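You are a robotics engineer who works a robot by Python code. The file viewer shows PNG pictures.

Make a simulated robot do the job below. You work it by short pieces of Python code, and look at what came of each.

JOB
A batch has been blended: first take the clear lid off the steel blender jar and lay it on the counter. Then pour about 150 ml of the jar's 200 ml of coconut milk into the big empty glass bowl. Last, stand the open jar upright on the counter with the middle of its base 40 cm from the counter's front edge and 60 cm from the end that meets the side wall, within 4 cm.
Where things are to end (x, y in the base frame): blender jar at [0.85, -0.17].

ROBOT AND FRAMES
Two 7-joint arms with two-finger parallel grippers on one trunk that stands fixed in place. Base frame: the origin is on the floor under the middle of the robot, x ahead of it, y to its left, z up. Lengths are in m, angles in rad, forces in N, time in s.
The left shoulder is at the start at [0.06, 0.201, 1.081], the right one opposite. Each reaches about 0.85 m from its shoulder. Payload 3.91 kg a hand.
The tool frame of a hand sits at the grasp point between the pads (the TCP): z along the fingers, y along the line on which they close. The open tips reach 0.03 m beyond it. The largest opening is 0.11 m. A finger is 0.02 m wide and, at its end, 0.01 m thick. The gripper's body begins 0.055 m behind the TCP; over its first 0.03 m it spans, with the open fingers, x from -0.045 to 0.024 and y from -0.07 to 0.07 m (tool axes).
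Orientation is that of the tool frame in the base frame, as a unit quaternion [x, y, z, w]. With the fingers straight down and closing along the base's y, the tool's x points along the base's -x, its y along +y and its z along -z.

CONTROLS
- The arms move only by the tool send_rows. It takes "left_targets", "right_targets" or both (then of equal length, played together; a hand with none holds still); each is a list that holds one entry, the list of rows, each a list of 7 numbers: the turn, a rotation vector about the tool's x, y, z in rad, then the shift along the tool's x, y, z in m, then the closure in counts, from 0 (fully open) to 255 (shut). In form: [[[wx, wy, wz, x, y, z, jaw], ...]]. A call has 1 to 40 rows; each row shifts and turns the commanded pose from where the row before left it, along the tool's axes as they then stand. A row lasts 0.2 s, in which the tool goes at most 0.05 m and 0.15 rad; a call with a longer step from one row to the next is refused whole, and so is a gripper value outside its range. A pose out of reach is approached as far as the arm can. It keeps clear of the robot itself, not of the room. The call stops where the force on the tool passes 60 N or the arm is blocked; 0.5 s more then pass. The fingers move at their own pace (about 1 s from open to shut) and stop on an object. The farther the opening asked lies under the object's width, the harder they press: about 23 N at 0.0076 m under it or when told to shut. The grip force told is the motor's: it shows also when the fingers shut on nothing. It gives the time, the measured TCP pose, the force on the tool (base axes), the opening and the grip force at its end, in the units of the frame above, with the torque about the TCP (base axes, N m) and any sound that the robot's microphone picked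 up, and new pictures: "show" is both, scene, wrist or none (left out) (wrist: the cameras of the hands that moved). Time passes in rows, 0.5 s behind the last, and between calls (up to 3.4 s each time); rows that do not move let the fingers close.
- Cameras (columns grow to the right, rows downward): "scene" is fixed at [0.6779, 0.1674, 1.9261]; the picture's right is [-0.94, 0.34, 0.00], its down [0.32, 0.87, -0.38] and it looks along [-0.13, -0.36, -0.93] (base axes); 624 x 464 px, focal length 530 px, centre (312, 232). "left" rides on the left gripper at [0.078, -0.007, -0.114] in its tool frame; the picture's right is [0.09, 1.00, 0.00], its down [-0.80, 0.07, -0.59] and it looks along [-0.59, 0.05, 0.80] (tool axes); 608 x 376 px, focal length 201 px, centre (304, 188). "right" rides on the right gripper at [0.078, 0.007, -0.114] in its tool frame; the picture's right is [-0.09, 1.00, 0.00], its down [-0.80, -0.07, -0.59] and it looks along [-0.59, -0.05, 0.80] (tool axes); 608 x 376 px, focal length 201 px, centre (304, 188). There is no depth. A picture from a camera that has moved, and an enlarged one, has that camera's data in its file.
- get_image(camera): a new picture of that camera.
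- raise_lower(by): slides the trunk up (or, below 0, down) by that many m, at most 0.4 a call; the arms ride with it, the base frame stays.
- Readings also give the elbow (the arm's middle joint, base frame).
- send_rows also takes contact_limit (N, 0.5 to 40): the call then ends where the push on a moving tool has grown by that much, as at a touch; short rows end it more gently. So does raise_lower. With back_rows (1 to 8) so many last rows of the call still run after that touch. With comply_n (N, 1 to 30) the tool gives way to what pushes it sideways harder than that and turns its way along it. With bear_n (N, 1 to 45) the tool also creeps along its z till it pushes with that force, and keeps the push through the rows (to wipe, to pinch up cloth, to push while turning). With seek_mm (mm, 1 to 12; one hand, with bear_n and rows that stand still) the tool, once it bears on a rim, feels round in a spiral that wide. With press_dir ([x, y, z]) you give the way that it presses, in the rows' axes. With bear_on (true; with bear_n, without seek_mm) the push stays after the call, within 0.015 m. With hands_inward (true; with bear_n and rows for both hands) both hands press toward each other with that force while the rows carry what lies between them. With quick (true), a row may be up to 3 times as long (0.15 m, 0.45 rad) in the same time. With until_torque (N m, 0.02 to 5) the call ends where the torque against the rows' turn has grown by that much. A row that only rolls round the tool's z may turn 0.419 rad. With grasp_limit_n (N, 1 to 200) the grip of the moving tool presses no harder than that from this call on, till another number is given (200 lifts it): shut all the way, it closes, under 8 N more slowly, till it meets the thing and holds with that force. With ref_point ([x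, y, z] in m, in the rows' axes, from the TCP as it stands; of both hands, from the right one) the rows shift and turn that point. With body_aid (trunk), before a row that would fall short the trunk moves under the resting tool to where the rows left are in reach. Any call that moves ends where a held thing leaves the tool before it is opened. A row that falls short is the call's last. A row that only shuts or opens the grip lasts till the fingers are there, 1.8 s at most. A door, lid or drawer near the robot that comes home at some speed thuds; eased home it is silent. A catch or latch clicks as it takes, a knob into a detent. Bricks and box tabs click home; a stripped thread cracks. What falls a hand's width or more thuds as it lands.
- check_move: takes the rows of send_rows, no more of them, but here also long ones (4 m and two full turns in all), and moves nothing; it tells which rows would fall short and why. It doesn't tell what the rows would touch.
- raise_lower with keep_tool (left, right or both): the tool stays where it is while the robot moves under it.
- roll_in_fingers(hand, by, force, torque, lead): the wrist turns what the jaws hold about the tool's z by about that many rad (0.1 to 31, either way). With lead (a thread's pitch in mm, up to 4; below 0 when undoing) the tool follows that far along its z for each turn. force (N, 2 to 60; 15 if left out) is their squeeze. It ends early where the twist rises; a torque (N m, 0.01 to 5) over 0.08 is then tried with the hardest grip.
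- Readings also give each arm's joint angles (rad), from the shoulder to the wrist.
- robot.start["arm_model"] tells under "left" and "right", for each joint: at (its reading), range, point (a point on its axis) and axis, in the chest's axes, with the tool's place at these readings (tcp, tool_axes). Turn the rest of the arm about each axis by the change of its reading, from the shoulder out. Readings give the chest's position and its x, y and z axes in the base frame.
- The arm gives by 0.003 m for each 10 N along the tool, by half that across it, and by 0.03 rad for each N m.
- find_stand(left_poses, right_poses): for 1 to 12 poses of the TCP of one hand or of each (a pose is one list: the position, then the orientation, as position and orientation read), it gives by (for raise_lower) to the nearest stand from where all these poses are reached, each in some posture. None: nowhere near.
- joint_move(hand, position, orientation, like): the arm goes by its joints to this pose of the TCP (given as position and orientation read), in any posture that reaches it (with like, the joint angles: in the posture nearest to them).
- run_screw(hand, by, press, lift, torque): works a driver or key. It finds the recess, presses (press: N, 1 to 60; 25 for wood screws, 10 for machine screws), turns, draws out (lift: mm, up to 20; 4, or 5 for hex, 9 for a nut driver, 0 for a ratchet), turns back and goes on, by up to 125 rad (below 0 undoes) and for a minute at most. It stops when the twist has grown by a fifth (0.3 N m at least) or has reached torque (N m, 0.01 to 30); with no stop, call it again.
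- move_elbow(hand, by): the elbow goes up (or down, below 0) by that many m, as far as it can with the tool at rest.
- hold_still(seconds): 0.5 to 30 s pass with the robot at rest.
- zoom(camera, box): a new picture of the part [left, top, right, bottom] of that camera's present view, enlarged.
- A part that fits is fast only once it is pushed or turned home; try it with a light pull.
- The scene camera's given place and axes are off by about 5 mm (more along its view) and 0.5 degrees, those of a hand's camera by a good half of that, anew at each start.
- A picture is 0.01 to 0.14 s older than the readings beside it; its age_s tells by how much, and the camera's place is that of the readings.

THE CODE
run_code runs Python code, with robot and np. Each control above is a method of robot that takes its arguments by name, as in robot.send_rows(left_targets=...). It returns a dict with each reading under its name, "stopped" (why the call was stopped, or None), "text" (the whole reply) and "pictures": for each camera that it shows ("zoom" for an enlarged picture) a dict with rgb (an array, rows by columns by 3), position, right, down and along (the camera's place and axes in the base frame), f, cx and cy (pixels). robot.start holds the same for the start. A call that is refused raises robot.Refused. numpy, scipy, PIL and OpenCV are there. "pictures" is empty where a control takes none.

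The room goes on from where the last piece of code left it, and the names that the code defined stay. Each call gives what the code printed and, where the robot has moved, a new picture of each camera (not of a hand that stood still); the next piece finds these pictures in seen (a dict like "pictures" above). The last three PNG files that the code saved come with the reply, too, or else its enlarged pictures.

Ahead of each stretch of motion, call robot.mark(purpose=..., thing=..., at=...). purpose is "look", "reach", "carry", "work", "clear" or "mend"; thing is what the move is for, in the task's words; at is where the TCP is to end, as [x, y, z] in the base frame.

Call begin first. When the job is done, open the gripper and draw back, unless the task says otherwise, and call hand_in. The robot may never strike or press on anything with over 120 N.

Request:
begin()

```text
The code runs in /workdir/runs/start0.
time: 0.0
left_position: [0.3658, 0.0984, 1.2989]
left_orientation: [0.001, 1.0, -0.001, -0.001]
left_force: [1.0, -1.3, -0.2]
left_ft_torque: [0.0, 0.01, 0.0]
left_finger_gap: 0.11
left_finger_force: 0.1
left_joint angles: [-0.826, 0.236, -0.201, 1.229, -0.248, 1.883, 0.572]
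left_elbow: [0.1149, 0.2625, 1.4098]
right_position: [0.3529, -0.1342, 1.289]
right_orientation: [0.0, 1.0, -0.001, 0.0]
right_force: [0.3, -0.7, -0.7]
right_ft_torque: [0.03, -0.02, -0.01]
right_finger_gap: 0.1099
right_finger_force: 0.0
right_joint angles: [-1.175, 0.164, -0.672, 1.337, -0.213, 1.84, 0.459]
right_elbow: [0.0785, -0.2667, 1.4151]
trunk travel left (down, up): [-0.525, 0.065]
chest position: [0.0016, 0.0003, 1.0814]
chest axes: [[1.0, -0.0002, -0.0012], [0.0002, 1.0, 0.0001], [0.0012, -0.0001, 1.0]]
at 0 s; pictures: scene, right, left
```

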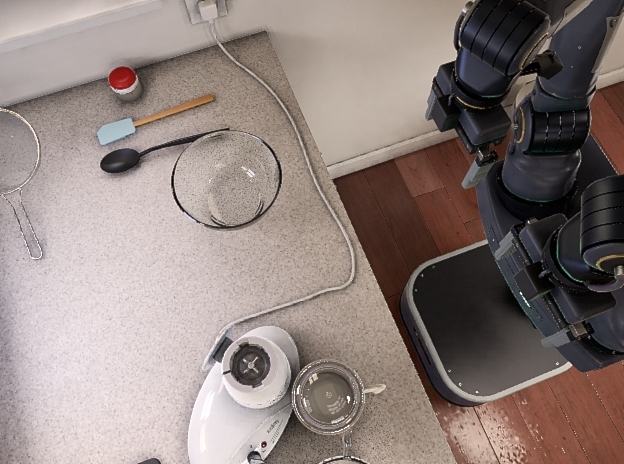

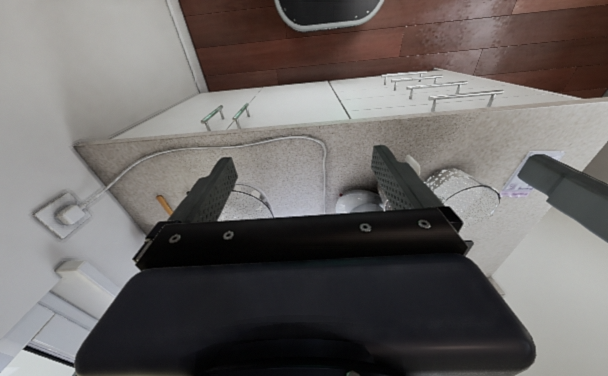

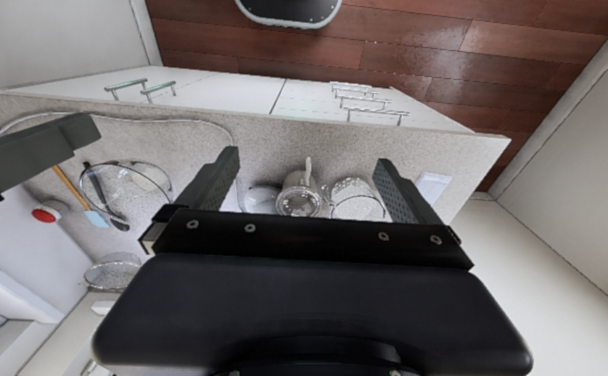

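```python
import json
from PIL import Image
print(robot.start.keys())
print(robot.start['arm_model'])
for k,v in robot.start['pictures'].items():
    print(k,{a:b for a,b in v.items() if a!='rgb'})
z1=robot.zoom(camera='scene',box=[270,340,410,464])
z2=robot.zoom(camera='scene',box=[150,110,310,250])
z3=robot.zoom(camera='left',box=[230,130,410,240])
```

```text
dict_keys(['stopped', 'text', 'time', 'left_position', 'left_orientation', 'left_force', 'left_ft_torque', 'left_finger_gap', 'left_finger_force', 'left_joint angles', 'left_elbow', 'right_position', 'right_orientation', 'right_force', 'right_ft_torque', 'right_finger_gap', 'right_finger_force', 'right_joint angles', 'right_elbow', 'trunk travel left (down, up)', 'chest position', 'chest axes', 'pictures', 'arm_model'])
{'left': {'at': [-0.82519, 0.23544, -0.20019, 1.22801, -0.24749, 1.88269, 0.57282], 'range': [[-2.25147, 2.25147], [-1.46608, 2.05949], [-2.56563, 2.56563], [0.03491, 2.6529], [-2.86234, 2.86234], [-2.00713, 2.00713], [-3.00197, 3.00197]], 'point': [[0.0589, 0.1463, -0.1509], [0.0587, 0.2015, 0.0003], [0.0746, 0.219, 0.0989], [0.1118, 0.2598, 0.329], [0.1916, 0.2083, 0.3597], [0.3612, 0.0989, 0.425], [0.3613, 0.0988, 0.355]], 'axis': [[-0.0011, 0.343, 0.9394], [0.7349, 0.6373, -0.2318], [-0.1571, -0.1726, -0.9724], [0.5891, 0.7739, -0.2325], [-0.7994, 0.5159, -0.308], [0.5421, 0.8403, 0.0006], [-0.0013, 0.0001, 1.0]], 'slides': [False, False, False, False, False, False, False], 'tcp': [0.3615, 0.0988, 0.22], 'tool_axes': [[-1.0, 0.0001, -0.0013], [0.0002, 1.0, -0.0001], [0.0013, -0.0001, -1.0]]}, 'right': {'at': [-1.17426, 0.16354, -0.67248, 1.33762, -0.21258, 1.83993, 0.45955], 'range': [[-2.25147, 2.25147], [-1.46608, 2.05949], [-2.56563, 2.56563], [0.03491, 2.6529], [-2.86234, 2.86234], [-2.00713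, 2.00713], [-3.00197, 3.00197]], 'point': [[0.0589, -0.1462, -0.1509], [0.0587, -0.2013, 0.0003], [0.065, -0.2213, 0.0995], [0.0796, -0.268, 0.331], [0.1658, -0.2253, 0.3578], [0.3489, -0.1345, 0.4146], [0.3491, -0.1345, 0.3446]], 'axis': [[0.0011, 0.3428, -0.9394], [-0.9226, 0.3628, 0.1313], [0.0617, -0.1972, 0.9784], [-0.4845, 0.8511, 0.2021], [0.8633, 0.4278, 0.2679], [-0.4437, 0.8962, -0.0011], [0.0023, -0.0001, -1.0]], 'slides': [False, False, False, False, False, False, False], 'tcp': [0.3494, -0.1345, 0.2096], 'tool_axes': [[-1.0, -0.0001, -0.0023], [-0.0001, 1.0, -0.0001], [0.0023, -0.0001, -1.0]]}}
scene {'position': array([0.6779, 0.1674, 1.9261]), 'right': array([-0.9394,  0.3429,  0.    ]), 'down': array([ 0.3172,  0.8691, -0.3795]), 'along': array([-0.1301, -0.3565, -0.9252]), 'f': 530.3, 'cx': 312.0, 'cy': 232.0, 'age_s': 0.109}
right {'position': array([ 0.2745, -0.1293,  1.4032]), 'right': array([9.000e-02, 9.959e-01, 5.000e-04]), 'down': array([ 0.8003, -0.0725,  0.5951]), 'along': array([ 0.5927, -0.0532, -0.8036]), 'f': 200.9, 'cx': 304.0, 'cy': 188.0, 'age_s': 0.104}
left {'position': array([0.2865, 0.0913, 1.4135]), 'right': array([-0.0868,  0.9963,  0.    ]), 'down': array([0.8014, 0.0699, 0.5939]), 'along': array([ 0.5917,  0.0516, -0.8045]), 'f': 200.9, 'cx': 304.0, 'cy': 188.0, 'age_s': 0.1}
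at 0 s; pictures: 002_zoom.png, 003_zoom.png, 004_zoom.png
```

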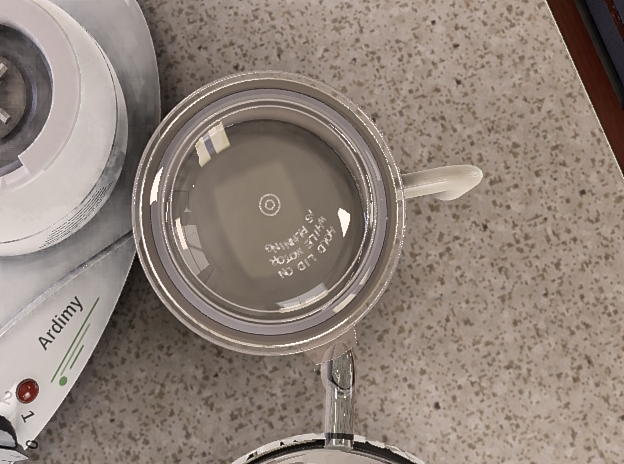

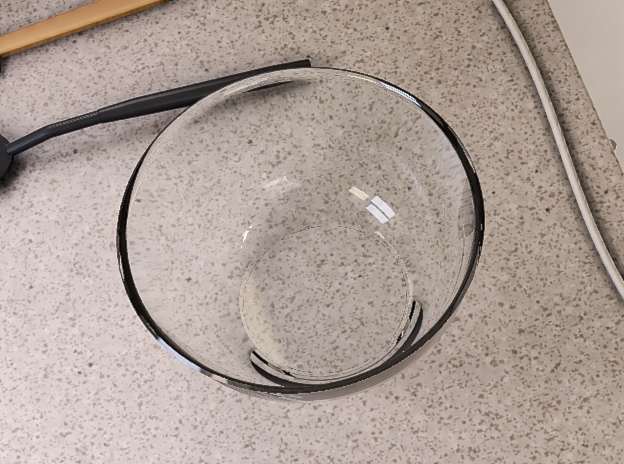

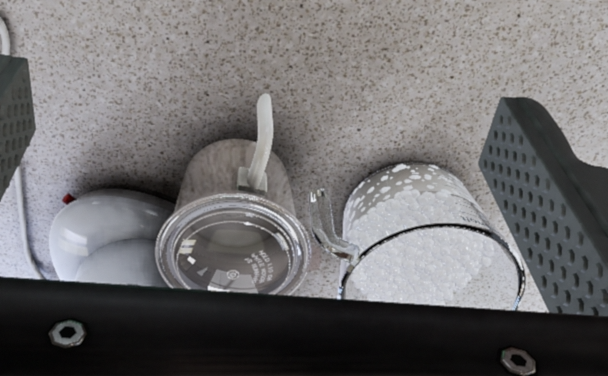

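```python
def ray(p,u,v):
    d=np.array(p['along'])+np.array(p['right'])*(u-p['cx'])/p['f']+np.array(p['down'])*(v-p['cy'])/p['f']
    return np.array(p['position']),d/np.linalg.norm(d)
def onz(p,u,v,z):
    o,d=ray(p,u,v); return o+d*(z-o[2])/d[2]
def tri(*rs):
    A=np.zeros((3,3));b=np.zeros(3)
    for o,d in rs:
        M=np.eye(3)-np.outer(d,d);A+=M;b+=M@o
    x=np.linalg.solve(A,b)
    return x,[np.linalg.norm((np.eye(3)-np.outer(d,d))@(x-o)) for o,d in rs]
def proj(p,X):
    d=np.array(X)-p['position']; z=d@p['along']
    return np.array([p['cx']+p['f']*(d@p['right'])/z,p['cy']+p['f']*(d@p['down'])/z]).T
Z1=z1['pictures']['zoom'];Z2=z2['pictures']['zoom'];Z3=z3['pictures']['zoom']
S=robot.start['pictures']
print({a:b for a,b in Z1.items() if a!='rgb'})
print('lid centre',tri(ray(Z1,269,204),ray(Z3,233,275)))
print('corner',tri(ray(S['scene'],267,31),ray(S['right'],75,146)))
z4=robot.zoom(camera='left',box=[265,145,335,220])
z5=robot.zoom(camera='right',box=[320,130,520,240])
z6=robot.zoom(camera='scene',box=[290,350,394,440])
```

```text
{'position': array([0.6779, 0.1674, 1.9261]), 'right': array([-0.9394,  0.3429,  0.    ]), 'down': array([ 0.3172,  0.8691, -0.3795]), 'along': array([-0.1301, -0.3565, -0.9252]), 'f': 1984.4, 'cx': 207.2, 'cy': -404.1, 'age_s': 0.109}
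lid centre (array([0.6251269 , 0.10444832, 1.0497005 ]), [np.float64(0.003960020004755247), np.float64(0.003960020004755255)])
corner (array([ 0.45246217, -0.77857568,  0.89071989]), [np.float64(0.0011978523758544453), np.float64(0.0011978523758547268)])
at 0 s; pictures: 005_zoom.png, 006_zoom.png, 007_zoom.png
```

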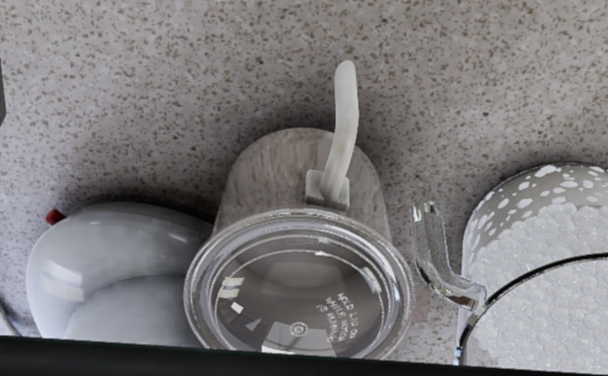

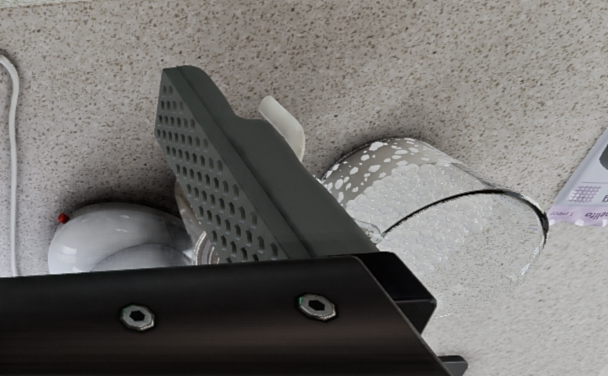

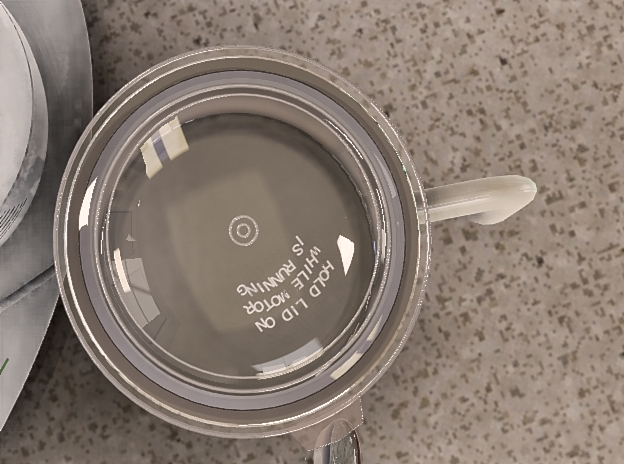

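```python
Z4=z4['pictures']['zoom'];Z5=z5['pictures']['zoom'];Z6=z6['pictures']['zoom']
print('lid centre',tri(ray(Z6,243.5,230),ray(Z4,298.5,329)))
print('handle tip',tri(ray(Z6,535,187),ray(Z4,346,62)), tri(ray(Z5,268,98),ray(Z4,346,62)),tri(ray(Z5,268,98),ray(Z6,535,187)))
print('red knob',tri(ray(Z5,63,218),ray(Z4,53,216)))
for (u,v) in [(267,31),(330,180),(400,345),(449,463)]:
    print(onz(S['scene'],u,v,0.9))
z7=robot.zoom(camera='left',box=[60,140,200,240])
z8=robot.zoom(camera='right',box=[190,150,300,230])
z9=robot.zoom(camera='scene',box=[130,280,420,464])
```

```text
lid centre (array([0.62489322, 0.10446811, 1.04940091]), [np.float64(0.003734949415517179), np.float64(0.0037349494155171723)])
handle tip (array([0.52165463, 0.11892069, 0.96475869]), [np.float64(0.0038349120288989564), np.float64(0.003834912028898982)]) (array([0.54654485, 0.12577685, 0.91930769]), [np.float64(0.0016734940803585113), np.float64(0.001673494080358503)]) (array([0.52430125, 0.11063629, 0.95652753]), [np.float64(0.005228127818036417), np.float64(0.00522812781803637)])
red knob (array([ 0.68284847, -0.04787252,  0.89819946]), [np.float64(0.001646813062162969), np.float64(0.001646813062162836)])
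[ 0.45384606 -0.77157458  0.9       ]
[ 0.45477778 -0.32957573  0.9       ]
[0.4551547  0.05071789 0.9       ]
[0.45714203 0.27153176 0.9       ]
at 0 s; pictures: 008_zoom.png, 009_zoom.png, 010_zoom.png
```

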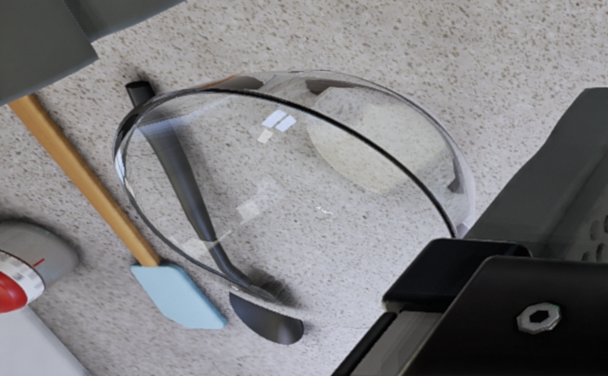

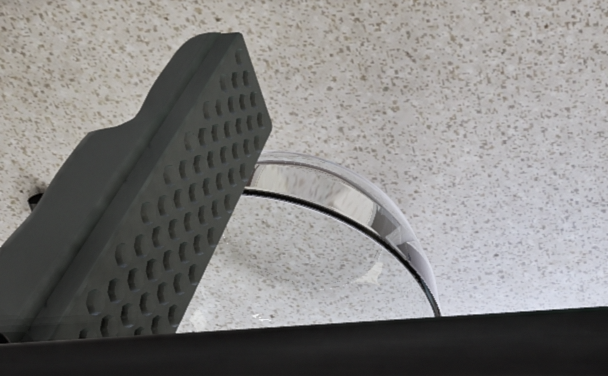

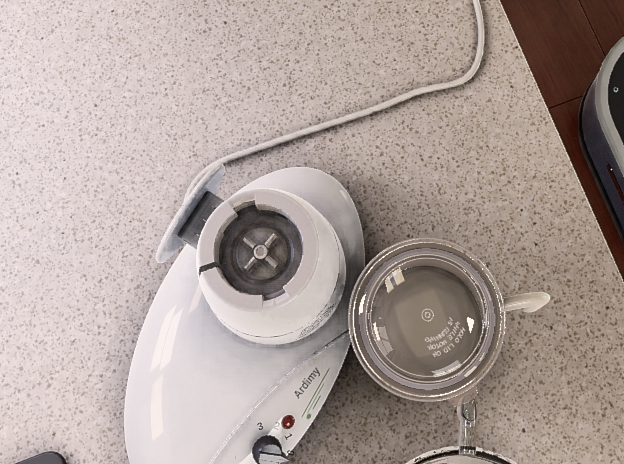

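```python
from scipy.optimize import least_squares
Z7=z7['pictures']['zoom'];Z8=z8['pictures']['zoom'];Z9=z9['pictures']['zoom']
def fitc(obs,x0,fixz=None):
    def res(q):
        r=[]
        zz=q[2] if fixz is None else fixz
        for p,pts in obs:
            for u,v in pts:
                X=onz(p,u,v,zz); r.append(np.hypot(X[0]-q[0],X[1]-q[1])-q[3])
        if fixz is not None: r.append(q[2]-fixz)
        return r
    s=least_squares(res,x0); return s.x.round(4),np.round(s.fun,4)
bs=[(117,245),(135,165),(200,100),(310,67),(400,88),(460,150),(483,225),(465,295),(400,362),(300,394),(220,384),(150,330)]
bl=[(113,160),(135,112),(200,87),(280,98),(360,133),(420,180),(455,235),(140,230),(200,275),(270,300)]
br=[(245,190),(320,206),(390,245),(438,315)]
print('bowl',fitc([(Z2,bs),(Z7,bl),(Z8,br)],[0.65,-0.4,1.0,0.1]))
ls=[(54,245),(90,130),(150,72),(243,45),(340,78),(405,150),(431,240),(400,355),(240,438),(140,405),(80,340)]
ll=[(183,290),(200,248),(240,218),(300,208),(360,222),(400,255),(415,300),(400,340),(200,338)]
print('lid',fitc([(Z6,ls),(Z4,ll)],[0.62,0.1,1.03,0.05]))
# jar base
print('jar base',fitc([(Z4,[(228,180),(240,152),(265,134),(300,127),(330,131),(365,155),(380,182)])],[0.62,0.1,0.9,0.05],fixz=0.9))
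print('bowl base',fitc([(Z2,[(240,300),(260,250),(320,226),(385,245),(412,295),(390,350),(320,379),(265,355)])],[0.62,0.1,0.9,0.05],fixz=0.905))
za=robot.zoom(camera='scene',box=[420,100,560,300])
zb=robot.zoom(camera='left',box=[280,150,320,200])
zc=robot.zoom(camera='left',box=[320,160,460,230])
```

```text
bowl (array([ 0.6684, -0.3568,  0.9951,  0.1084]), array([-0.001 ,  0.0018,  0.0022,  0.0045,  0.0047,  0.0011,  0.0022,
        0.002 ,  0.0002, -0.0007, -0.0002, -0.0025, -0.0046, -0.0066,
       -0.0023,  0.0005,  0.0035,  0.0057,  0.0064,  0.0047,  0.0026,
       -0.0076, -0.005 , -0.0048, -0.0039, -0.003 ]))
lid (array([0.6248, 0.1048, 1.0292, 0.0591]), array([ 0.0018,  0.0025,  0.0033,  0.0038,  0.0014, -0.0005, -0.0014,
       -0.0027, -0.0033, -0.0019,  0.    , -0.0036, -0.0026, -0.0008,
        0.    ,  0.0014,  0.002 ,  0.0028,  0.0023, -0.0044]))
jar base (array([0.6474, 0.1096, 0.9   , 0.0477]), array([-0.0005,  0.0005,  0.0004, -0.0002,  0.    , -0.0007,  0.0006,
        0.    ]))
bowl base (array([ 0.6656, -0.3514,  0.905 ,  0.055 ]), array([ 0.    ,  0.0023, -0.0011, -0.0011,  0.0006,  0.0007,  0.0005,
       -0.0018,  0.    ]))
at 0 s; pictures: 011_zoom.png, 012_zoom.png, 013_zoom.png
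```

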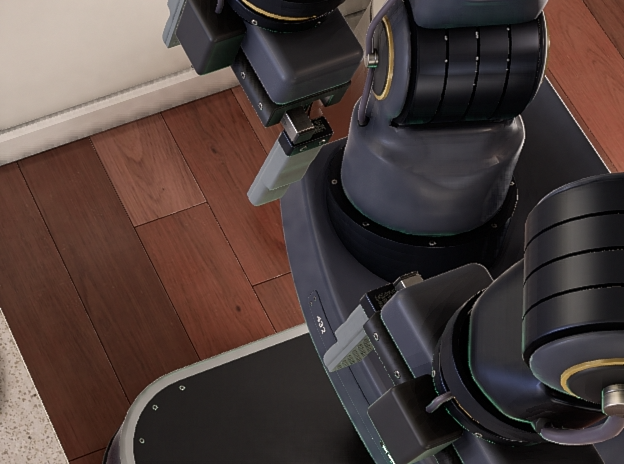

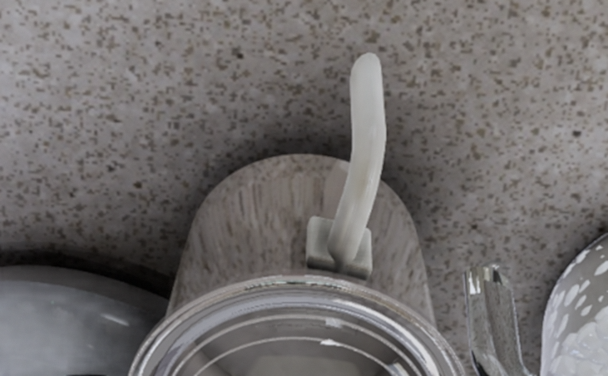

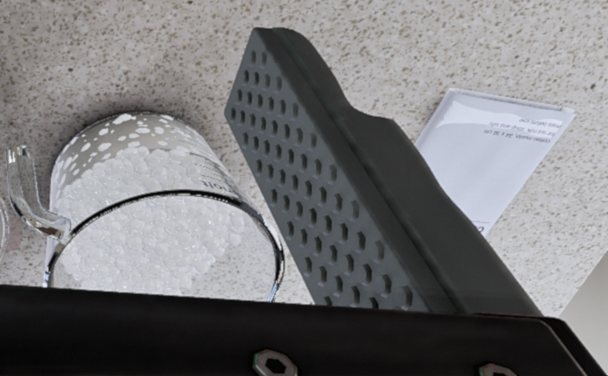

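```python
zd=robot.zoom(camera='right',box=[385,145,445,185]);ZD=zd['pictures']['zoom']
ze=robot.zoom(camera='scene',box=[355,372,400,406]);ZE=ze['pictures']['zoom']
zf=robot.zoom(camera='left',box=[270,178,330,218]);ZF=zf['pictures']['zoom']
ZB=zb['pictures']['zoom'];ZA=za['pictures']['zoom'];ZC=zc['pictures']['zoom']
from scipy.spatial.transform import Rotation as R
AM=robot.start['arm_model']
def fk(hand,q,chest=np.array([0.0016,0.0003,1.0814])):
    m=AM[hand];T=np.eye(4);pts=[]
    for i in range(7):
        a=np.array(m['axis'][i]);a/=np.linalg.norm(a);p=np.array(m['point'][i])
        pts.append(T[:3,:3]@p+T[:3,3]+chest)
        Ri=R.from_rotvec(a*(q[i]-m['at'][i])).as_matrix();Ti=np.eye(4);Ti[:3,:3]=Ri;Ti[:3,3]=p-Ri@p
        T=T@Ti
    return T[:3,:3]@np.array(m['tcp'])+T[:3,3]+chest, T[:3,:3]@np.array(m['tool_axes']).T, np.array(pts)
print(fk('right',robot.start['right_joint angles']))
```

```text
(array([ 0.35098461, -0.13383908,  1.29120881]), array([[-9.99996423e-01, -1.63696565e-03,  3.12651381e-03],
       [-1.63857832e-03,  9.99998496e-01, -5.85745564e-04],
       [-3.12556036e-03, -5.90634101e-04, -9.99997591e-01]]), array([[ 0.0605    , -0.1459    ,  0.9305    ],
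       [ 0.06029995, -0.20100002,  1.08169999],
       [ 0.06660642, -0.22095307,  1.18090904],
       [ 0.08122155, -0.26754358,  1.41243014],
       [ 0.1673555 , -0.22474625,  1.43928718],
       [ 0.35031521, -0.13373953,  1.4962083 ],
       [ 0.35057305, -0.13377349,  1.4262085 ]]))
at 0 s; pictures: 014_zoom.png, 015_zoom.png, 016_zoom.png
```

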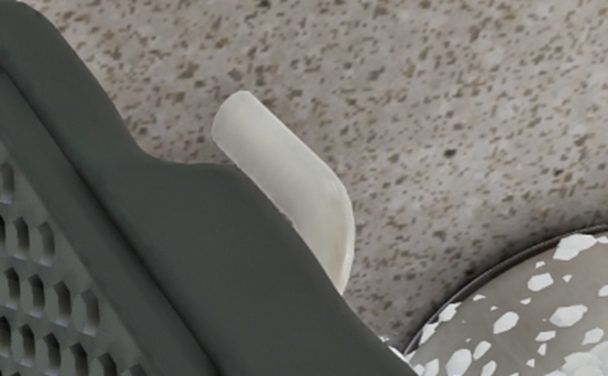

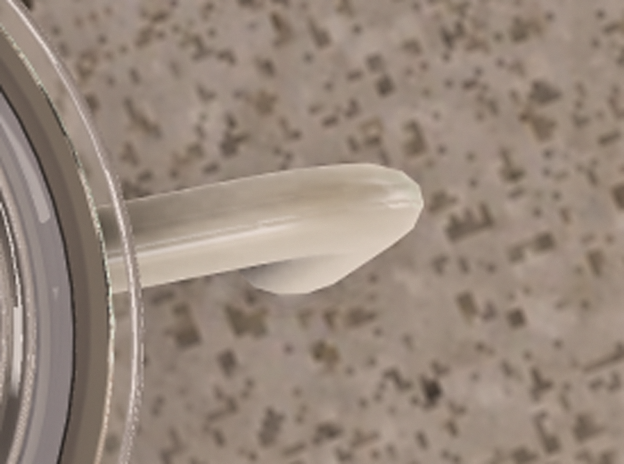

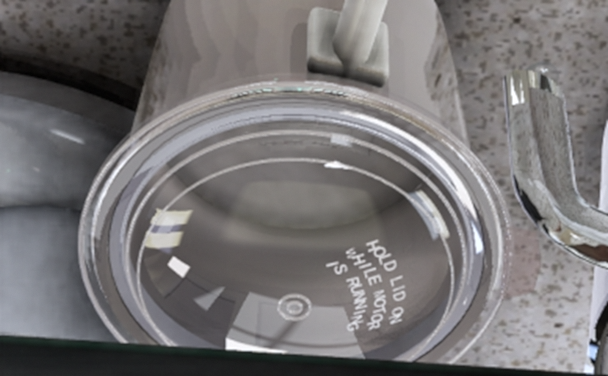

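```python
import cv2
def rect(p,x0,x1,y0,y1,z,res):
    xs=np.arange(x1,x0,-res);ys=np.arange(y1,y0,-res)
    X,Y=np.meshgrid(xs,ys,indexing='ij')
    P=np.stack([X,Y,np.full_like(X,z)],-1).reshape(-1,3)
    uv=proj(p,P).reshape(X.shape+(2,)).astype(np.float32)
    return cv2.remap(np.ascontiguousarray(p['rgb']).astype(np.uint8),uv[...,0]-0.5,uv[...,1]-0.5,cv2.INTER_LINEAR)
def grid(im,x0,x1,y0,y1,res,step=0.1):
    im=im.copy()
    for x in np.arange(np.ceil(x0/step)*step,x1,step):
        r=int((x1-x)/res);cv2.line(im,(0,r),(im.shape[1],r),(0,0,255),1);cv2.putText(im,'%.2f'%x,(0,r-2),0,0.4,(255,0,0))
    for y in np.arange(np.ceil(y0/step)*step,y1,step):
        c=int((y1-y)/res);cv2.line(im,(c,0),(c,im.shape[0]),(0,0,255),1);cv2.putText(im,'%.2f'%y,(c+2,12),0,0.4,(255,0,0))
    return im
a=(0.4,1.15,-0.8,0.8)
Image.fromarray(np.vstack([grid(rect(S[c],*a,0.9,0.0016),*a,0.0016) for c in ['scene','left']])).save('map.png')
c0=np.array([0.6248,0.1048,0]);az=np.radians(172);er=np.array([np.cos(az),np.sin(az),0]);et=np.array([-er[1],er[0],0])
def onplane(p,u,v,c,n,off=0):
    o,d=ray(p,u,v);return o+d*((c+n*off-o)@n)/(d@n)
for uv in [(245,91),(212,132),(345,190),(355,240),(343,295),(290,222)]:
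    X=onplane(ZD,*uv,c0,et);print(uv,((X-c0)@er).round(3),X[2].round(3))
print(tri(ray(ZE,290,270),ray(ZB,367,66)),tri(ray(ZE,290,270),ray(ZD,230,112)),tri(ray(ZB,367,66),ray(ZD,230,112)))
```

```text
(245, 91) 0.09 0.938
(212, 132) 0.073 0.93
(345, 190) 0.092 0.995
(355, 240) 0.084 1.007
(343, 295) 0.071 1.011
(290, 222) 0.073 0.98
(array([0.53745361, 0.12081547, 0.94245094]), [np.float64(0.003933091099781208), np.float64(0.00393309109978117)]) (array([0.53930944, 0.11505538, 0.94045496]), [np.float64(0.0022970587965899067), np.float64(0.0022970587965899575)]) (array([0.55360112, 0.12656825, 0.91442507]), [np.float64(0.001786920490316821), np.float64(0.0017869204903168154)])
at 0 s; pictures: map.png
```

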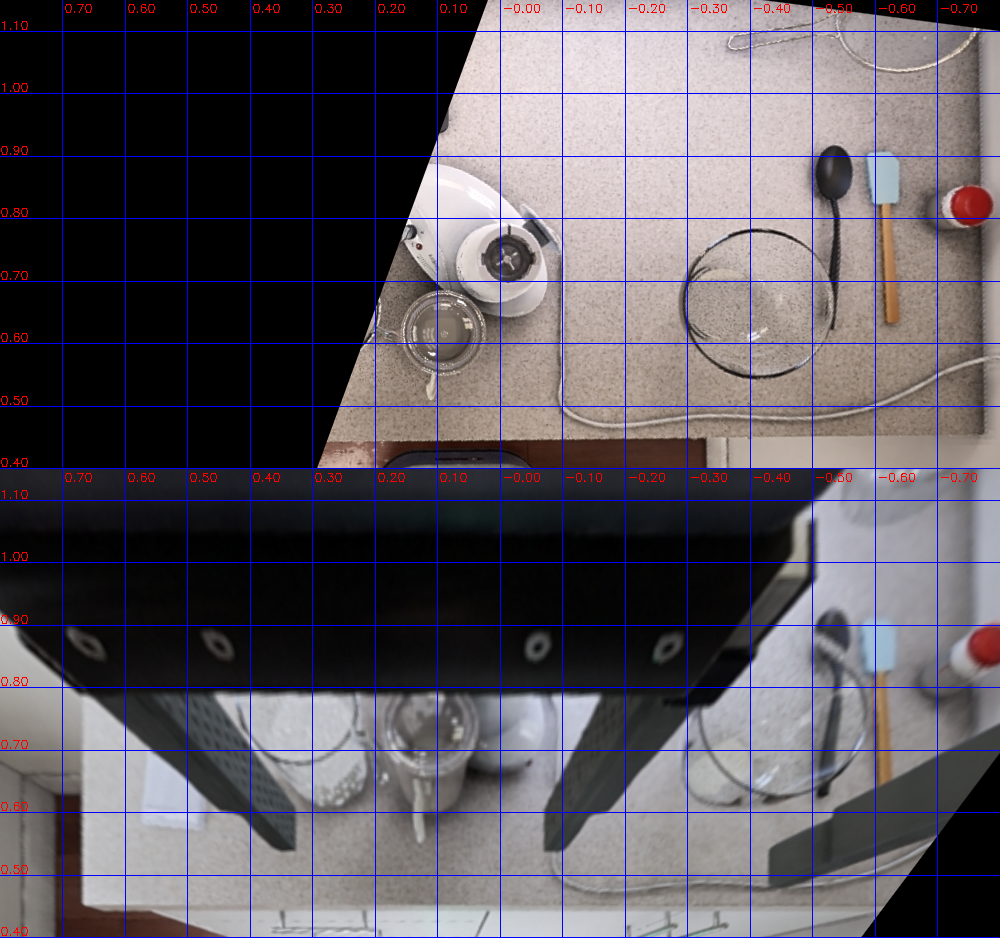

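```python
r=robot.hold_still(seconds=2)
print(r['text'])
print(r['right_force'],r['right_ft_torque'])
```

```text
time: 2.0
left_position: [0.3656, 0.0983, 1.2987]
left_orientation: [0.001, 1.0, -0.001, -0.001]
left_force: [-0.1, 0.7, -0.2]
left_mean force: [-0.04, -0.06, -0.19]
left_ft_torque: [-0.01, 0.0, -0.01]
left_finger_gap: 0.11
left_finger_force: 0.0
left_joint angles: [-0.826, 0.236, -0.201, 1.229, -0.246, 1.883, 0.572]
left_elbow: [0.1149, 0.2625, 1.4098]
right_position: [0.3528, -0.1341, 1.2888]
right_orientation: [0.0, 1.0, -0.001, -0.001]
right_force: [0.6, -1.1, 0.2]
right_mean force: [0.1, -0.15, -0.03]
right_ft_torque: [0.02, 0.01, 0.03]
right_finger_gap: 0.1099
right_finger_force: 0.1
right_joint angles: [-1.175, 0.164, -0.672, 1.339, -0.211, 1.84, 0.461]
right_elbow: [0.0785, -0.2667, 1.4151]
trunk travel left (down, up): [-0.525, 0.065]
chest position: [0.0016, 0.0003, 1.0814]
chest axes: [[1.0, 0.0, -0.0012], [0.0, 1.0, 0.0001], [0.0012, -0.0001, 1.0]]
[0.6, -1.1, 0.2] [0.02, 0.01, 0.03]
at 2 s; pictures: scene
```

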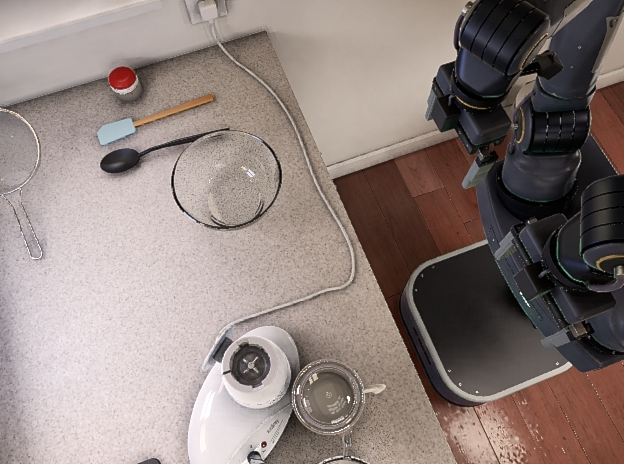

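```python
def hp(im):
    g=cv2.cvtColor(im,cv2.COLOR_RGB2GRAY).astype(np.float32)
    return cv2.GaussianBlur(g,(0,0),1.2)-cv2.GaussianBlur(g,(0,0),6)
def zoom_at(cam,p,X,half):
    u,v=proj(p,X);W,H=(624,464) if cam=='scene' else (608,376)
    hw=half;hh=half*H/W
    u=min(max(u,hw),W-hw);v=min(max(v,hh),H-hh)
    return robot.zoom(camera=cam,box=[int(u-hw),int(v-hh),int(u+hw),int(v+hh)])['pictures']['zoom']
def match(pa,pb,x,y,z=0.9,w=0.02,s=0.025,res=0.0005):
    A=hp(rect(pa,x-w,x+w,y-w,y+w,z,res));B=hp(rect(pb,x-w-s,x+w+s,y-w-s,y+w+s,z,res))
    c=cv2.matchTemplate(B,A,cv2.TM_CCOEFF_NORMED);_,m,_,loc=cv2.minMaxLoc(c)
    return m,np.array([s-loc[1]*res,s-loc[0]*res])
M=[]
for (x,y) in [(0.49,0.2),(0.49,0.1),(0.49,0.0),(0.56,0.0),(0.55,-0.15),(0.65,-0.15),(0.54,-0.27),(0.72,-0.18),(0.53,-0.45)]:
    ps=zoom_at('scene',S['scene'],[x,y,0.9],52)
    for c in ['left','right']:
        pc=zoom_at(c,S[c],[x,y,0.9],50)
        m,d=match(ps,pc,x,y);print(x,y,c,round(m,2),d.round(4))
        if m>0.4:M.append((c,np.array([x,y,0.9]),np.array([x+d[0],y+d[1],0.9])))
Image.fromarray(np.zeros((8,8,3),np.uint8)).save('blank.png')
```

```text
0.49 0.2 left 0.96 [0.008 0.01 ]
0.49 0.2 right 0.95 [0.01  0.001]
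0.49 0.1 left 0.94 [0.007 0.01 ]
0.49 0.1 right 0.94 [0.0085 0.0015]
0.49 0.0 left 0.95 [0.0055 0.0105]
0.49 0.0 right 0.94 [0.007  0.0015]
0.56 0.0 left 0.95 [0.0055 0.01  ]
0.56 0.0 right 0.93 [0.007  0.0005]
0.55 -0.15 left 0.6 [0.0035 0.011 ]
0.55 -0.15 right 0.95 [0.005  0.0005]
0.65 -0.15 left 0.16 [ 0.0115 -0.002 ]
0.65 -0.15 right 0.93 [ 0.0055 -0.0015]
0.54 -0.27 left 0.93 [0.002  0.0115]
0.54 -0.27 right 0.95 [0.0035 0.0005]
0.72 -0.18 left 0.14 [-0.0025 -0.0005]
0.72 -0.18 right 0.94 [ 0.0055 -0.0025]
0.53 -0.45 left 0.4 [ 0.0045 -0.0185]
0.53 -0.45 right 0.55 [0.0005 0.0005]
at 2 s; pictures: blank.png
```

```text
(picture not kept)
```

```python
CAL={c:np.zeros(6) for c in ['scene','left','right']}
def cor(p,c,cal=None):
    q=(cal or CAL)[c];B=np.stack([p['right'],p['down'],p['along']],1)
    B2=B@R.from_rotvec(q[3:]).as_matrix()
    o=dict(p);o['position']=np.array(p['position'])+B@q[:3];o['right'],o['down'],o['along']=B2.T
    return o
def lite(p): return {k:v for k,v in p.items() if k!='rgb'}
OBS=[] # pairs of counter-plane observations
for c,Xa,Xb in M:
    if Xa[1]<-0.4: continue
    OBS.append((('scene',lite(S['scene']),proj(S['scene'],Xa)),(c,lite(S[c]),proj(S[c],Xb))))
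PTS=[[('scene',lite(Z6),(243.5,230)),('left',lite(ZF),(293.5,306))]]
def solve():
    global CAL,ZC0
    def res(q):
        cal={'scene':q[:6],'left':q[6:12],'right':q[12:18]};z=q[18];r=[]
        for a,b in OBS:
            r+=list((onz(cor(a[1],a[0],cal),*a[2],z)-onz(cor(b[1],b[0],cal),*b[2],z))[:2]/0.0006)
        for P in PTS:
            r+=list(np.array(tri(*[ray(cor(p,c,cal),*uv) for c,p,uv in P])[1])/0.0005)
        r+=list(q[:3]/[0.004,0.004,0.008])+list(q[3:6]/0.006)
        for k in (6,12): r+=list(q[k:k+3]/0.002)+list(q[k+3:k+6]/0.004)
        r.append((z-0.9)/0.03)
        return r
    s=least_squares(res,np.r_[np.zeros(18),0.9],x_scale=0.003);q=s.x
    CAL={'scene':q[:6],'left':q[6:12],'right':q[12:18]};ZC0=q[18]
    sd=np.sqrt(np.diag(np.linalg.inv(s.jac.T@s.jac)))
    print({k:v.round(4) for k,v in CAL.items()},'z',round(ZC0,4),'+-',sd[18].round(4),'cost',s.cost)
solve()
cs=lambda p:cor(p,'scene');cl=lambda p:cor(p,'left');cr=lambda p:cor(p,'right')
print('lid centre',tri(ray(cs(Z6),243.5,230),ray(cl(ZF),293.5,306)))
print('lid',fitc([(cs(Z6),ls),(cl(Z4),ll)],[0.62,0.1,1.03,0.05]))
print('bowl',fitc([(cs(Z2),bs),(cl(Z7),bl),(cr(Z8),br)],[0.65,-0.4,1.0,0.1]))
print('handle end',tri(ray(cs(ZE),290,270),ray(cl(ZB),367,66),ray(cr(ZD),230,112)))
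print('corner',onz(cs(S['scene']),267,31,ZC0),onz(cr(S['right']),75,146,ZC0))
```

```text
{'scene': array([-0.0012,  0.003 , -0.0044, -0.0028, -0.0012,  0.0119]), 'left': array([-0.0019, -0.0002, -0.001 ,  0.0007, -0.0037, -0.0023]), 'right': array([ 0.0013, -0.0005,  0.0004,  0.0022,  0.0045, -0.0021])} z 0.897 +- 0.0056 cost 5.865450045029794
lid centre (array([0.63215604, 0.10477292, 1.04037545]), [np.float64(6.12081518894947e-05), np.float64(6.120815188951846e-05)])
lid (array([0.6322, 0.105 , 1.0192, 0.0599]), array([ 0.0001, -0.0008, -0.0005,  0.0004, -0.0006, -0.0006,  0.0003,
        0.0008,  0.    , -0.0001,  0.0001,  0.0006,  0.0005,  0.0007,
       -0.0002, -0.0004, -0.0006, -0.    ,  0.0001,  0.0001]))
bowl (array([ 0.6692, -0.3539,  0.9992,  0.1095]), array([-0.0006,  0.0006, -0.0008, -0.0002, -0.0002, -0.003 , -0.0003,
        0.0009,  0.0007,  0.0008,  0.0016, -0.0011,  0.    , -0.0027,
       -0.0004,  0.0003,  0.0009,  0.0011,  0.    ,  0.0082,  0.0041,
       -0.0089, -0.0007,  0.0002,  0.0005, -0.0012]))
handle end (array([0.5441179 , 0.12191945, 0.92925158]), [np.float64(0.00026405902195934805), np.float64(0.0008708777705306713), np.float64(0.0006762105662730795)])
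corner [ 0.4521403  -0.76840253  0.89698162] [ 0.4512807  -0.76221385  0.89698162]
at 2 s; pictures: none, as the robot has not moved
```

```python
c0=np.array([0.6322,0.105,0])
for uv in [(130,245),(250,220),(400,197),(422,202),(130,203),(130,289),(250,177),(250,267)]:
    X=onz(cs(ZE),*uv,0.995);d=X-c0;print(uv,X.round(4),np.hypot(d[0],d[1]).round(4),np.degrees(np.arctan2(d[1],d[0])).round(1))
az=np.radians(169);er=np.array([np.cos(az),np.sin(az),0]);et=np.array([-er[1],er[0],0])
for uv in [(245,91),(212,132),(345,190),(355,240),(343,295),(290,222)]:
    X=onplane(cr(ZD),*uv,c0,et);print(uv,((X-c0)@er).round(3),X[2].round(3))
# dome rings in left view: near-side points on the vertical plane through the axis and the camera
pl=cl(ZF);dv=pl['position']-c0;dv[2]=0;dv/=np.linalg.norm(dv);nv=np.array([-dv[1],dv[0],0])
for name,pts in [('ring1',[(140,275),(160,215),(220,173),(300,159),(380,180),(435,230),(453,290)]),('ring2',[(122,270),(150,190),(220,143),(300,131),(390,155),(450,215),(472,280)]),('outer',[(79,250),(110,165),(200,98),(300,80),(400,106),(480,180),(516,280)])]:
    def res(q): return [np.hypot(*(onz(pl,u,v,q[0])-c0)[:2])-q[1] for u,v in pts]
    s=least_squares(res,[1.03,0.04]);print(name,s.x.round(4),s.fun.round(4))
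def res(q): return [np.hypot(*(onz(cl(ZB),u,v,q[0])-c0)[:2])-q[1] for u,v in [(190,225),(215,185),(250,162),(300,153),(345,160),(395,190),(420,235)]]
s=least_squares(res,[0.93,0.04]);print('jar low edge',s.x.round(4),s.fun.round(4))
for uv in [(308,218),(372,230),(306,262),(372,275)]:
    o,d=ray(cl(ZB),*uv);t=((c0+er*0.058-o)@er)/(d@er);X=o+t*d;print('block',((X-c0)@et).round(4),X[2].round(4))
```

```text
(130, 245) [0.5707 0.1155 0.995 ] 0.0624 170.3
(250, 220) [0.5556 0.118  0.995 ] 0.0777 170.4
(400, 197) [0.5371 0.122  0.995 ] 0.0966 169.8
(422, 202) [0.5347 0.1236 0.995 ] 0.0992 169.2
(130, 203) [0.5688 0.1108 0.995 ] 0.0637 174.7
(130, 289) [0.5728 0.1203 0.995 ] 0.0614 165.5
(250, 177) [0.5536 0.1132 0.995 ] 0.079 174.0
(250, 267) [0.5578 0.1232 0.995 ] 0.0766 166.3
(245, 91) 0.097 0.932
(212, 132) 0.081 0.926
(345, 190) 0.099 0.99
(355, 240) 0.092 1.002
(343, 295) 0.079 1.008
(290, 222) 0.081 0.976
ring1 [1.0309 0.0425] [-0.0004  0.0001 -0.      0.0003 -0.0001 -0.0005  0.0006]
ring2 [1.026  0.0477] [-0.0001 -0.0002  0.0004  0.0005 -0.0001 -0.0015  0.0009]
outer [1.0217 0.06  ] [-0.0003 -0.0008  0.0006  0.0015  0.     -0.0027  0.0017]
jar low edge [0.9228 0.0467] [-0.0003 -0.0001  0.0003 -0.     -0.0001  0.      0.0003]
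block 0.0128 0.986
block -0.01 0.9839
block 0.013 1.0119
block -0.0095 1.0105
at 2 s; pictures: none, as the robot has not moved
```

```python
from scipy.spatial.transform import Slerp
from scipy.interpolate import PchipInterpolator, CubicSpline
ZH=np.array([0,0,1.0])
def hand_rot(az_deg,alpha_deg):
    # az: azimuth from the thing toward the hand; alpha: finger pitch below horizontal; camera on the outer/lower side
    a=np.radians(az_deg);al=np.radians(alpha_deg);e=np.array([np.cos(a),np.sin(a),0])
    z=-e*np.cos(al)-ZH*np.sin(al);x=e*np.sin(al)-ZH*np.cos(al);y=np.cross(z,x)
    return R.from_matrix(np.stack([x,y,z],1))
last=r
def pose(h,rr=None):
    rr=rr or last
    return np.array(rr[h+'_position']),R.from_quat(rr[h+'_orientation'])
def ease(n,k=0.25):
    t=(np.arange(n)+0.5)/n;v=np.minimum(1,np.minimum(t,1-t)/k);return np.r_[0,np.cumsum(v)/v.sum()]
def path(wps,n,ts=None,k=0.25):
    P=np.array([w[0] for w in wps]);Rs=R.concatenate([w[1] for w in wps])
    if ts is None:
        d=[max(np.linalg.norm(P[i+1]-P[i])/0.05,(Rs[i].inv()*Rs[i+1]).magnitude()/0.15,1e-3) for i in range(len(P)-1)]
        ts=np.r_[0,np.cumsum(d)]/sum(d)
    s=np.clip(ease(n,k),0,1);ts=np.array(ts,float);ts[-1]=1
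    pp=PchipInterpolator(ts,P)(s) if len(P)>2 else P[0]+np.outer(s,P[1]-P[0])
    return list(zip(pp,Slerp(ts,Rs)(s)))
def rows(ps,jaw):
    n=len(ps)-1;jaw=np.broadcast_to(jaw,(n,));out=[]
    for i in range(n):
        (p0,r0),(p1,r1)=ps[i],ps[i+1]
        out.append([float(x) for x in np.r_[(r0.inv()*r1).as_rotvec(),r0.inv().apply(p1-p0),jaw[i]]])
    return out
def mx(rw): a=np.array(rw);return np.linalg.norm(a[:,:3],axis=1).max().round(3),np.linalg.norm(a[:,3:6],axis=1).max().round(4)
def jaw(gap): return 255*(1-gap/0.11)
AZ=170;AL=54
az=np.radians(AZ);er=np.array([np.cos(az),np.sin(az),0]);et=np.array([-er[1],er[0],0])
Rg=hand_rot(AZ,AL);zg=Rg.apply([0,0,1])
bar=c0+er*0.0895+ZH*0.975
pg=bar+zg*0.019
ppre=pg-zg*0.13
print(pg,ppre)
Rl=hand_rot(140,90);plh=np.array([0.622,0.115,1.19])
pr=path([pose('right'),(ppre,Rg)],16);pL=path([pose('left'),(plh,Rl)],12)
pL+= [pL[-1]]*4
rr_=rows(pr,np.linspace(0,jaw(0.05),16));rl_=rows(pL,0)
print(mx(rr_),mx(rl_))
c=robot.check_move(left_targets=[rl_],right_targets=[rr_]);print(c['text']);print(c.keys())
```

```text
[0.55505796 0.11860222 0.95962868] [0.47980675 0.13187104 1.06480089]
(np.float64(0.054), np.float64(0.0308)) (np.float64(0.077), np.float64(0.031))
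left hand would fall short: row 12 (row 12: the arm would meet the other arm; short by 0.005 m and 0.017 rad; another posture of the arm reaches the last pose; with body_aid the robot looks for a place from which the rows are in reach)
right hand would fall short: row 12, 13, 14, 15, 16 (row 12: the arm would meet the other arm; short by 0.031 m and 0.052 rad; the last pose is in reach with the trunk moved by 0.05 m; with body_aid the robot looks for a place from which the rows are in reach)
dict_keys(['stopped', 'text', 'left hand would fall short', 'right hand would fall short', 'pictures'])
at 2 s; pictures: scene
```

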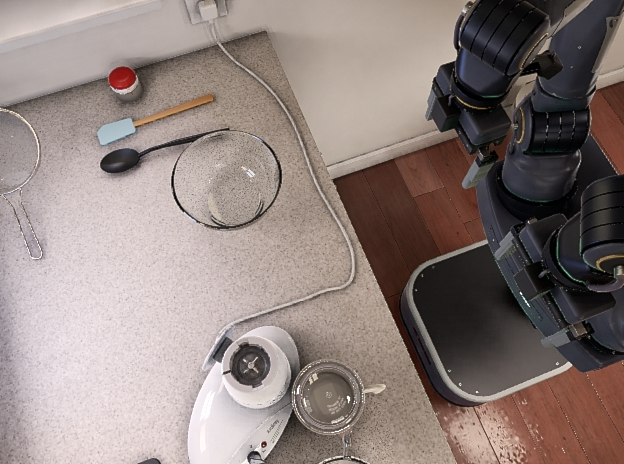

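```python
def chk(pL=None,pr=None,jl=0,jr=0):
    kw={}
    if pL is not None and pr is not None:
        n=max(len(pL),len(pr));pL=pL+[pL[-1]]*(n-len(pL));pr=pr+[pr[-1]]*(n-len(pr))
    if pL is not None: kw['left_targets']=[rows(pL,jl)]
    if pr is not None: kw['right_targets']=[rows(pr,jr)]
    return robot.check_move(**kw)['text']
for azl in [170,140,110,80,50]:
    Rl=hand_rot(azl,90)
    plh=np.array([0.62,0.24,1.2]);plg=c0+ZH*1.055
    pr=path([pose('right'),(ppre,Rg)],16)+path([(ppre,Rg),(pg,Rg)],6)[1:]
    pL=path([pose('left'),(plh,Rl)],14);pL+=[pL[-1]]*8
    pL+=path([(plh,Rl),(plg+ZH*0.07,Rl),(plg,Rl)],12)[1:]
    print(azl,chk(pL,pr,0,jaw(0.05)))
```

```text
170 right hand would fall short: row 15, 16 (row 15: the arm would meet the other arm; short by 0.007 m and 0.017 rad; another posture of the arm reaches the last pose; with body_aid the robot looks for a place from which the rows are in reach)
140 right hand would fall short: row 15, 16 (row 15: the arm would meet the other arm; short by 0.01 m and 0.017 rad; another posture of the arm reaches the last pose; with body_aid the robot looks for a place from which the rows are in reach)
110 right hand would fall short: row 15, 16 (row 15: the arm would meet the other arm; short by 0.007 m and 0.017 rad; another posture of the arm reaches the last pose; with body_aid the robot looks for a place from which the rows are in reach)
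80 right hand would fall short: row 15, 16 (row 15: the arm would meet the other arm; short by 0.011 m and 0.017 rad; another posture of the arm reaches the last pose; with body_aid the robot looks for a place from which the rows are in reach)
50 right hand would fall short: row 14, 15 (row 14: the arm would meet the other arm; short by 0.01 m and 0.017 rad; another posture of the arm reaches the last pose; with body_aid the robot looks for a place from which the rows are in reach)
at 2 s; pictures: scene
```

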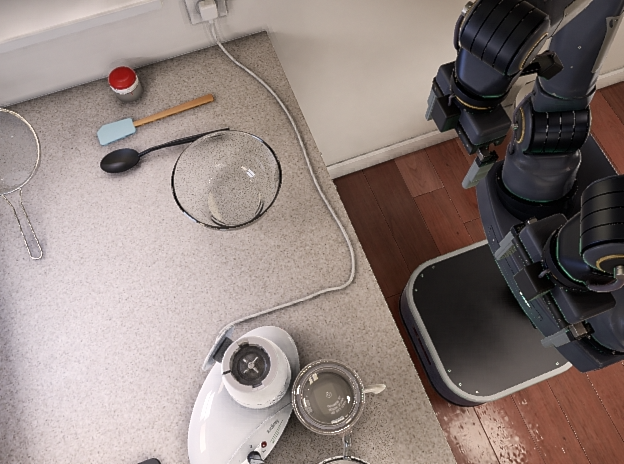

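```python
Rl=hand_rot(135,90)
Rpre=hand_rot(AZ,43);ppre=c0+er*0.145+ZH*1.045
for plh in [np.array([0.60,0.20,1.2]),np.array([0.61,0.22,1.2]),np.array([0.61,0.25,1.2])]:
    plg=c0+ZH*1.055
    pr=path([pose('right'),(ppre,Rpre)],16)+path([(ppre,Rpre),(pg,Rg)],6)[1:]
    pL=path([pose('left'),(plh,Rl)],14);pL+=[pL[-1]]*8
    pL+=path([(plh,Rl),(plg+ZH*0.07,Rl),(plg,Rl)],12)[1:]
    print(plh,chk(pL,pr,0,jaw(0.09)))
```

```text
[0.6 0.2 1.2] every row is in reach
[0.61 0.22 1.2 ] every row is in reach
[0.61 0.25 1.2 ] every row is in reach
at 2 s; pictures: scene
```

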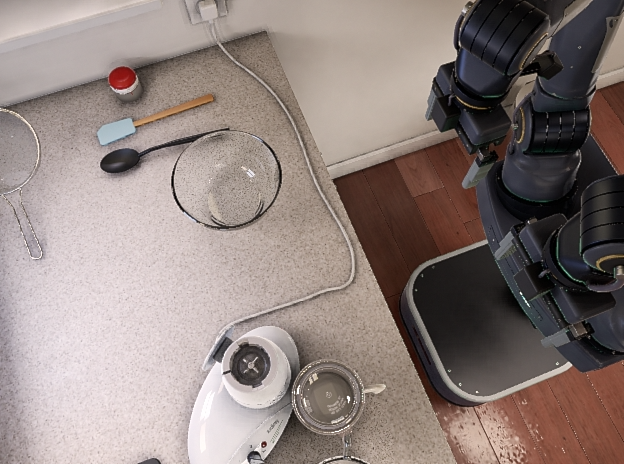

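```python
RJ0=R.from_euler('z',AZ-180,degrees=True);J0=c0+ZH*0.898
relR=RJ0.inv()*Rg;relp=RJ0.inv().apply(pg-J0)
LIP=np.array([0.057,0,0.122]);BOWL=np.array([0.669,-0.354,1.0])
def jrot(psi,th): return R.from_euler('z',psi,degrees=True)*R.from_euler('y',th,degrees=True)
def tool_at_base(B,psi,th=0):
    Rj=jrot(psi,th);return np.array(B)+Rj.apply(relp),Rj*relR
def tool_at_lip(L,psi,th):
    Rj=jrot(psi,th);return np.array(L)+Rj.apply(relp-LIP),Rj*relR
for psi in [-30,-50,-70,-90]:
    d=np.array([np.cos(np.radians(psi)),np.sin(np.radians(psi)),0])
    pr=[pose('right'),(ppre,Rpre),(pg,Rg),tool_at_base(J0+[-0.04,-0.01,0.06],-10),tool_at_base([0.57,-0.1,1.0],(psi-10)/2)]
    for th,h in [(20,1.12),(45,1.08),(55,1.065),(65,1.05),(75,1.04),(82,1.04),(45,1.08),(10,1.14)]:
        L=BOWL-d*0.03;L[2]=h;pr.append(tool_at_lip(L,psi,th))
    pr+=[tool_at_base([0.85,-0.17,1.0],-10),tool_at_base([0.85,-0.17,0.9],0)]
    pL=[pose('left'),(np.array([0.55,0.35,1.2]),Rl)]
    print(psi,chk(pL,pr,0,200))
```

```text
-30 right hand would fall short: row 8, 9, 10, 11 (row 8: joint 6 at its end (1 is at the shoulder); short by 0.009 m and 0.105 rad; another posture of the arm reaches the last pose; with body_aid the robot looks for a place from which the rows are in reach)
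-50 right hand would fall short: row 8, 9, 10, 11 (row 8: joint 6 at its end (1 is at the shoulder); short by 0.008 m and 0.07 rad; another posture of the arm reaches the last pose; with body_aid the robot looks for a place from which the rows are in reach)
-70 right hand would fall short: row 8, 9, 10, 11 (row 8: joint 6 at its end (1 is at the shoulder); short by 0.006 m and 0.052 rad; another posture of the arm reaches the last pose; with body_aid the robot looks for a place from which the rows are in reach)
-90 right hand would fall short: row 5, 6, 7, 8, 9, 10, 11, 12 (row 5: joint 4 at its end (1 is at the shoulder); short by 0.004 m and 0.017 rad; another posture of the arm reaches the last pose; with body_aid the robot looks for a place from which the rows are in reach)
at 2 s; pictures: scene
```

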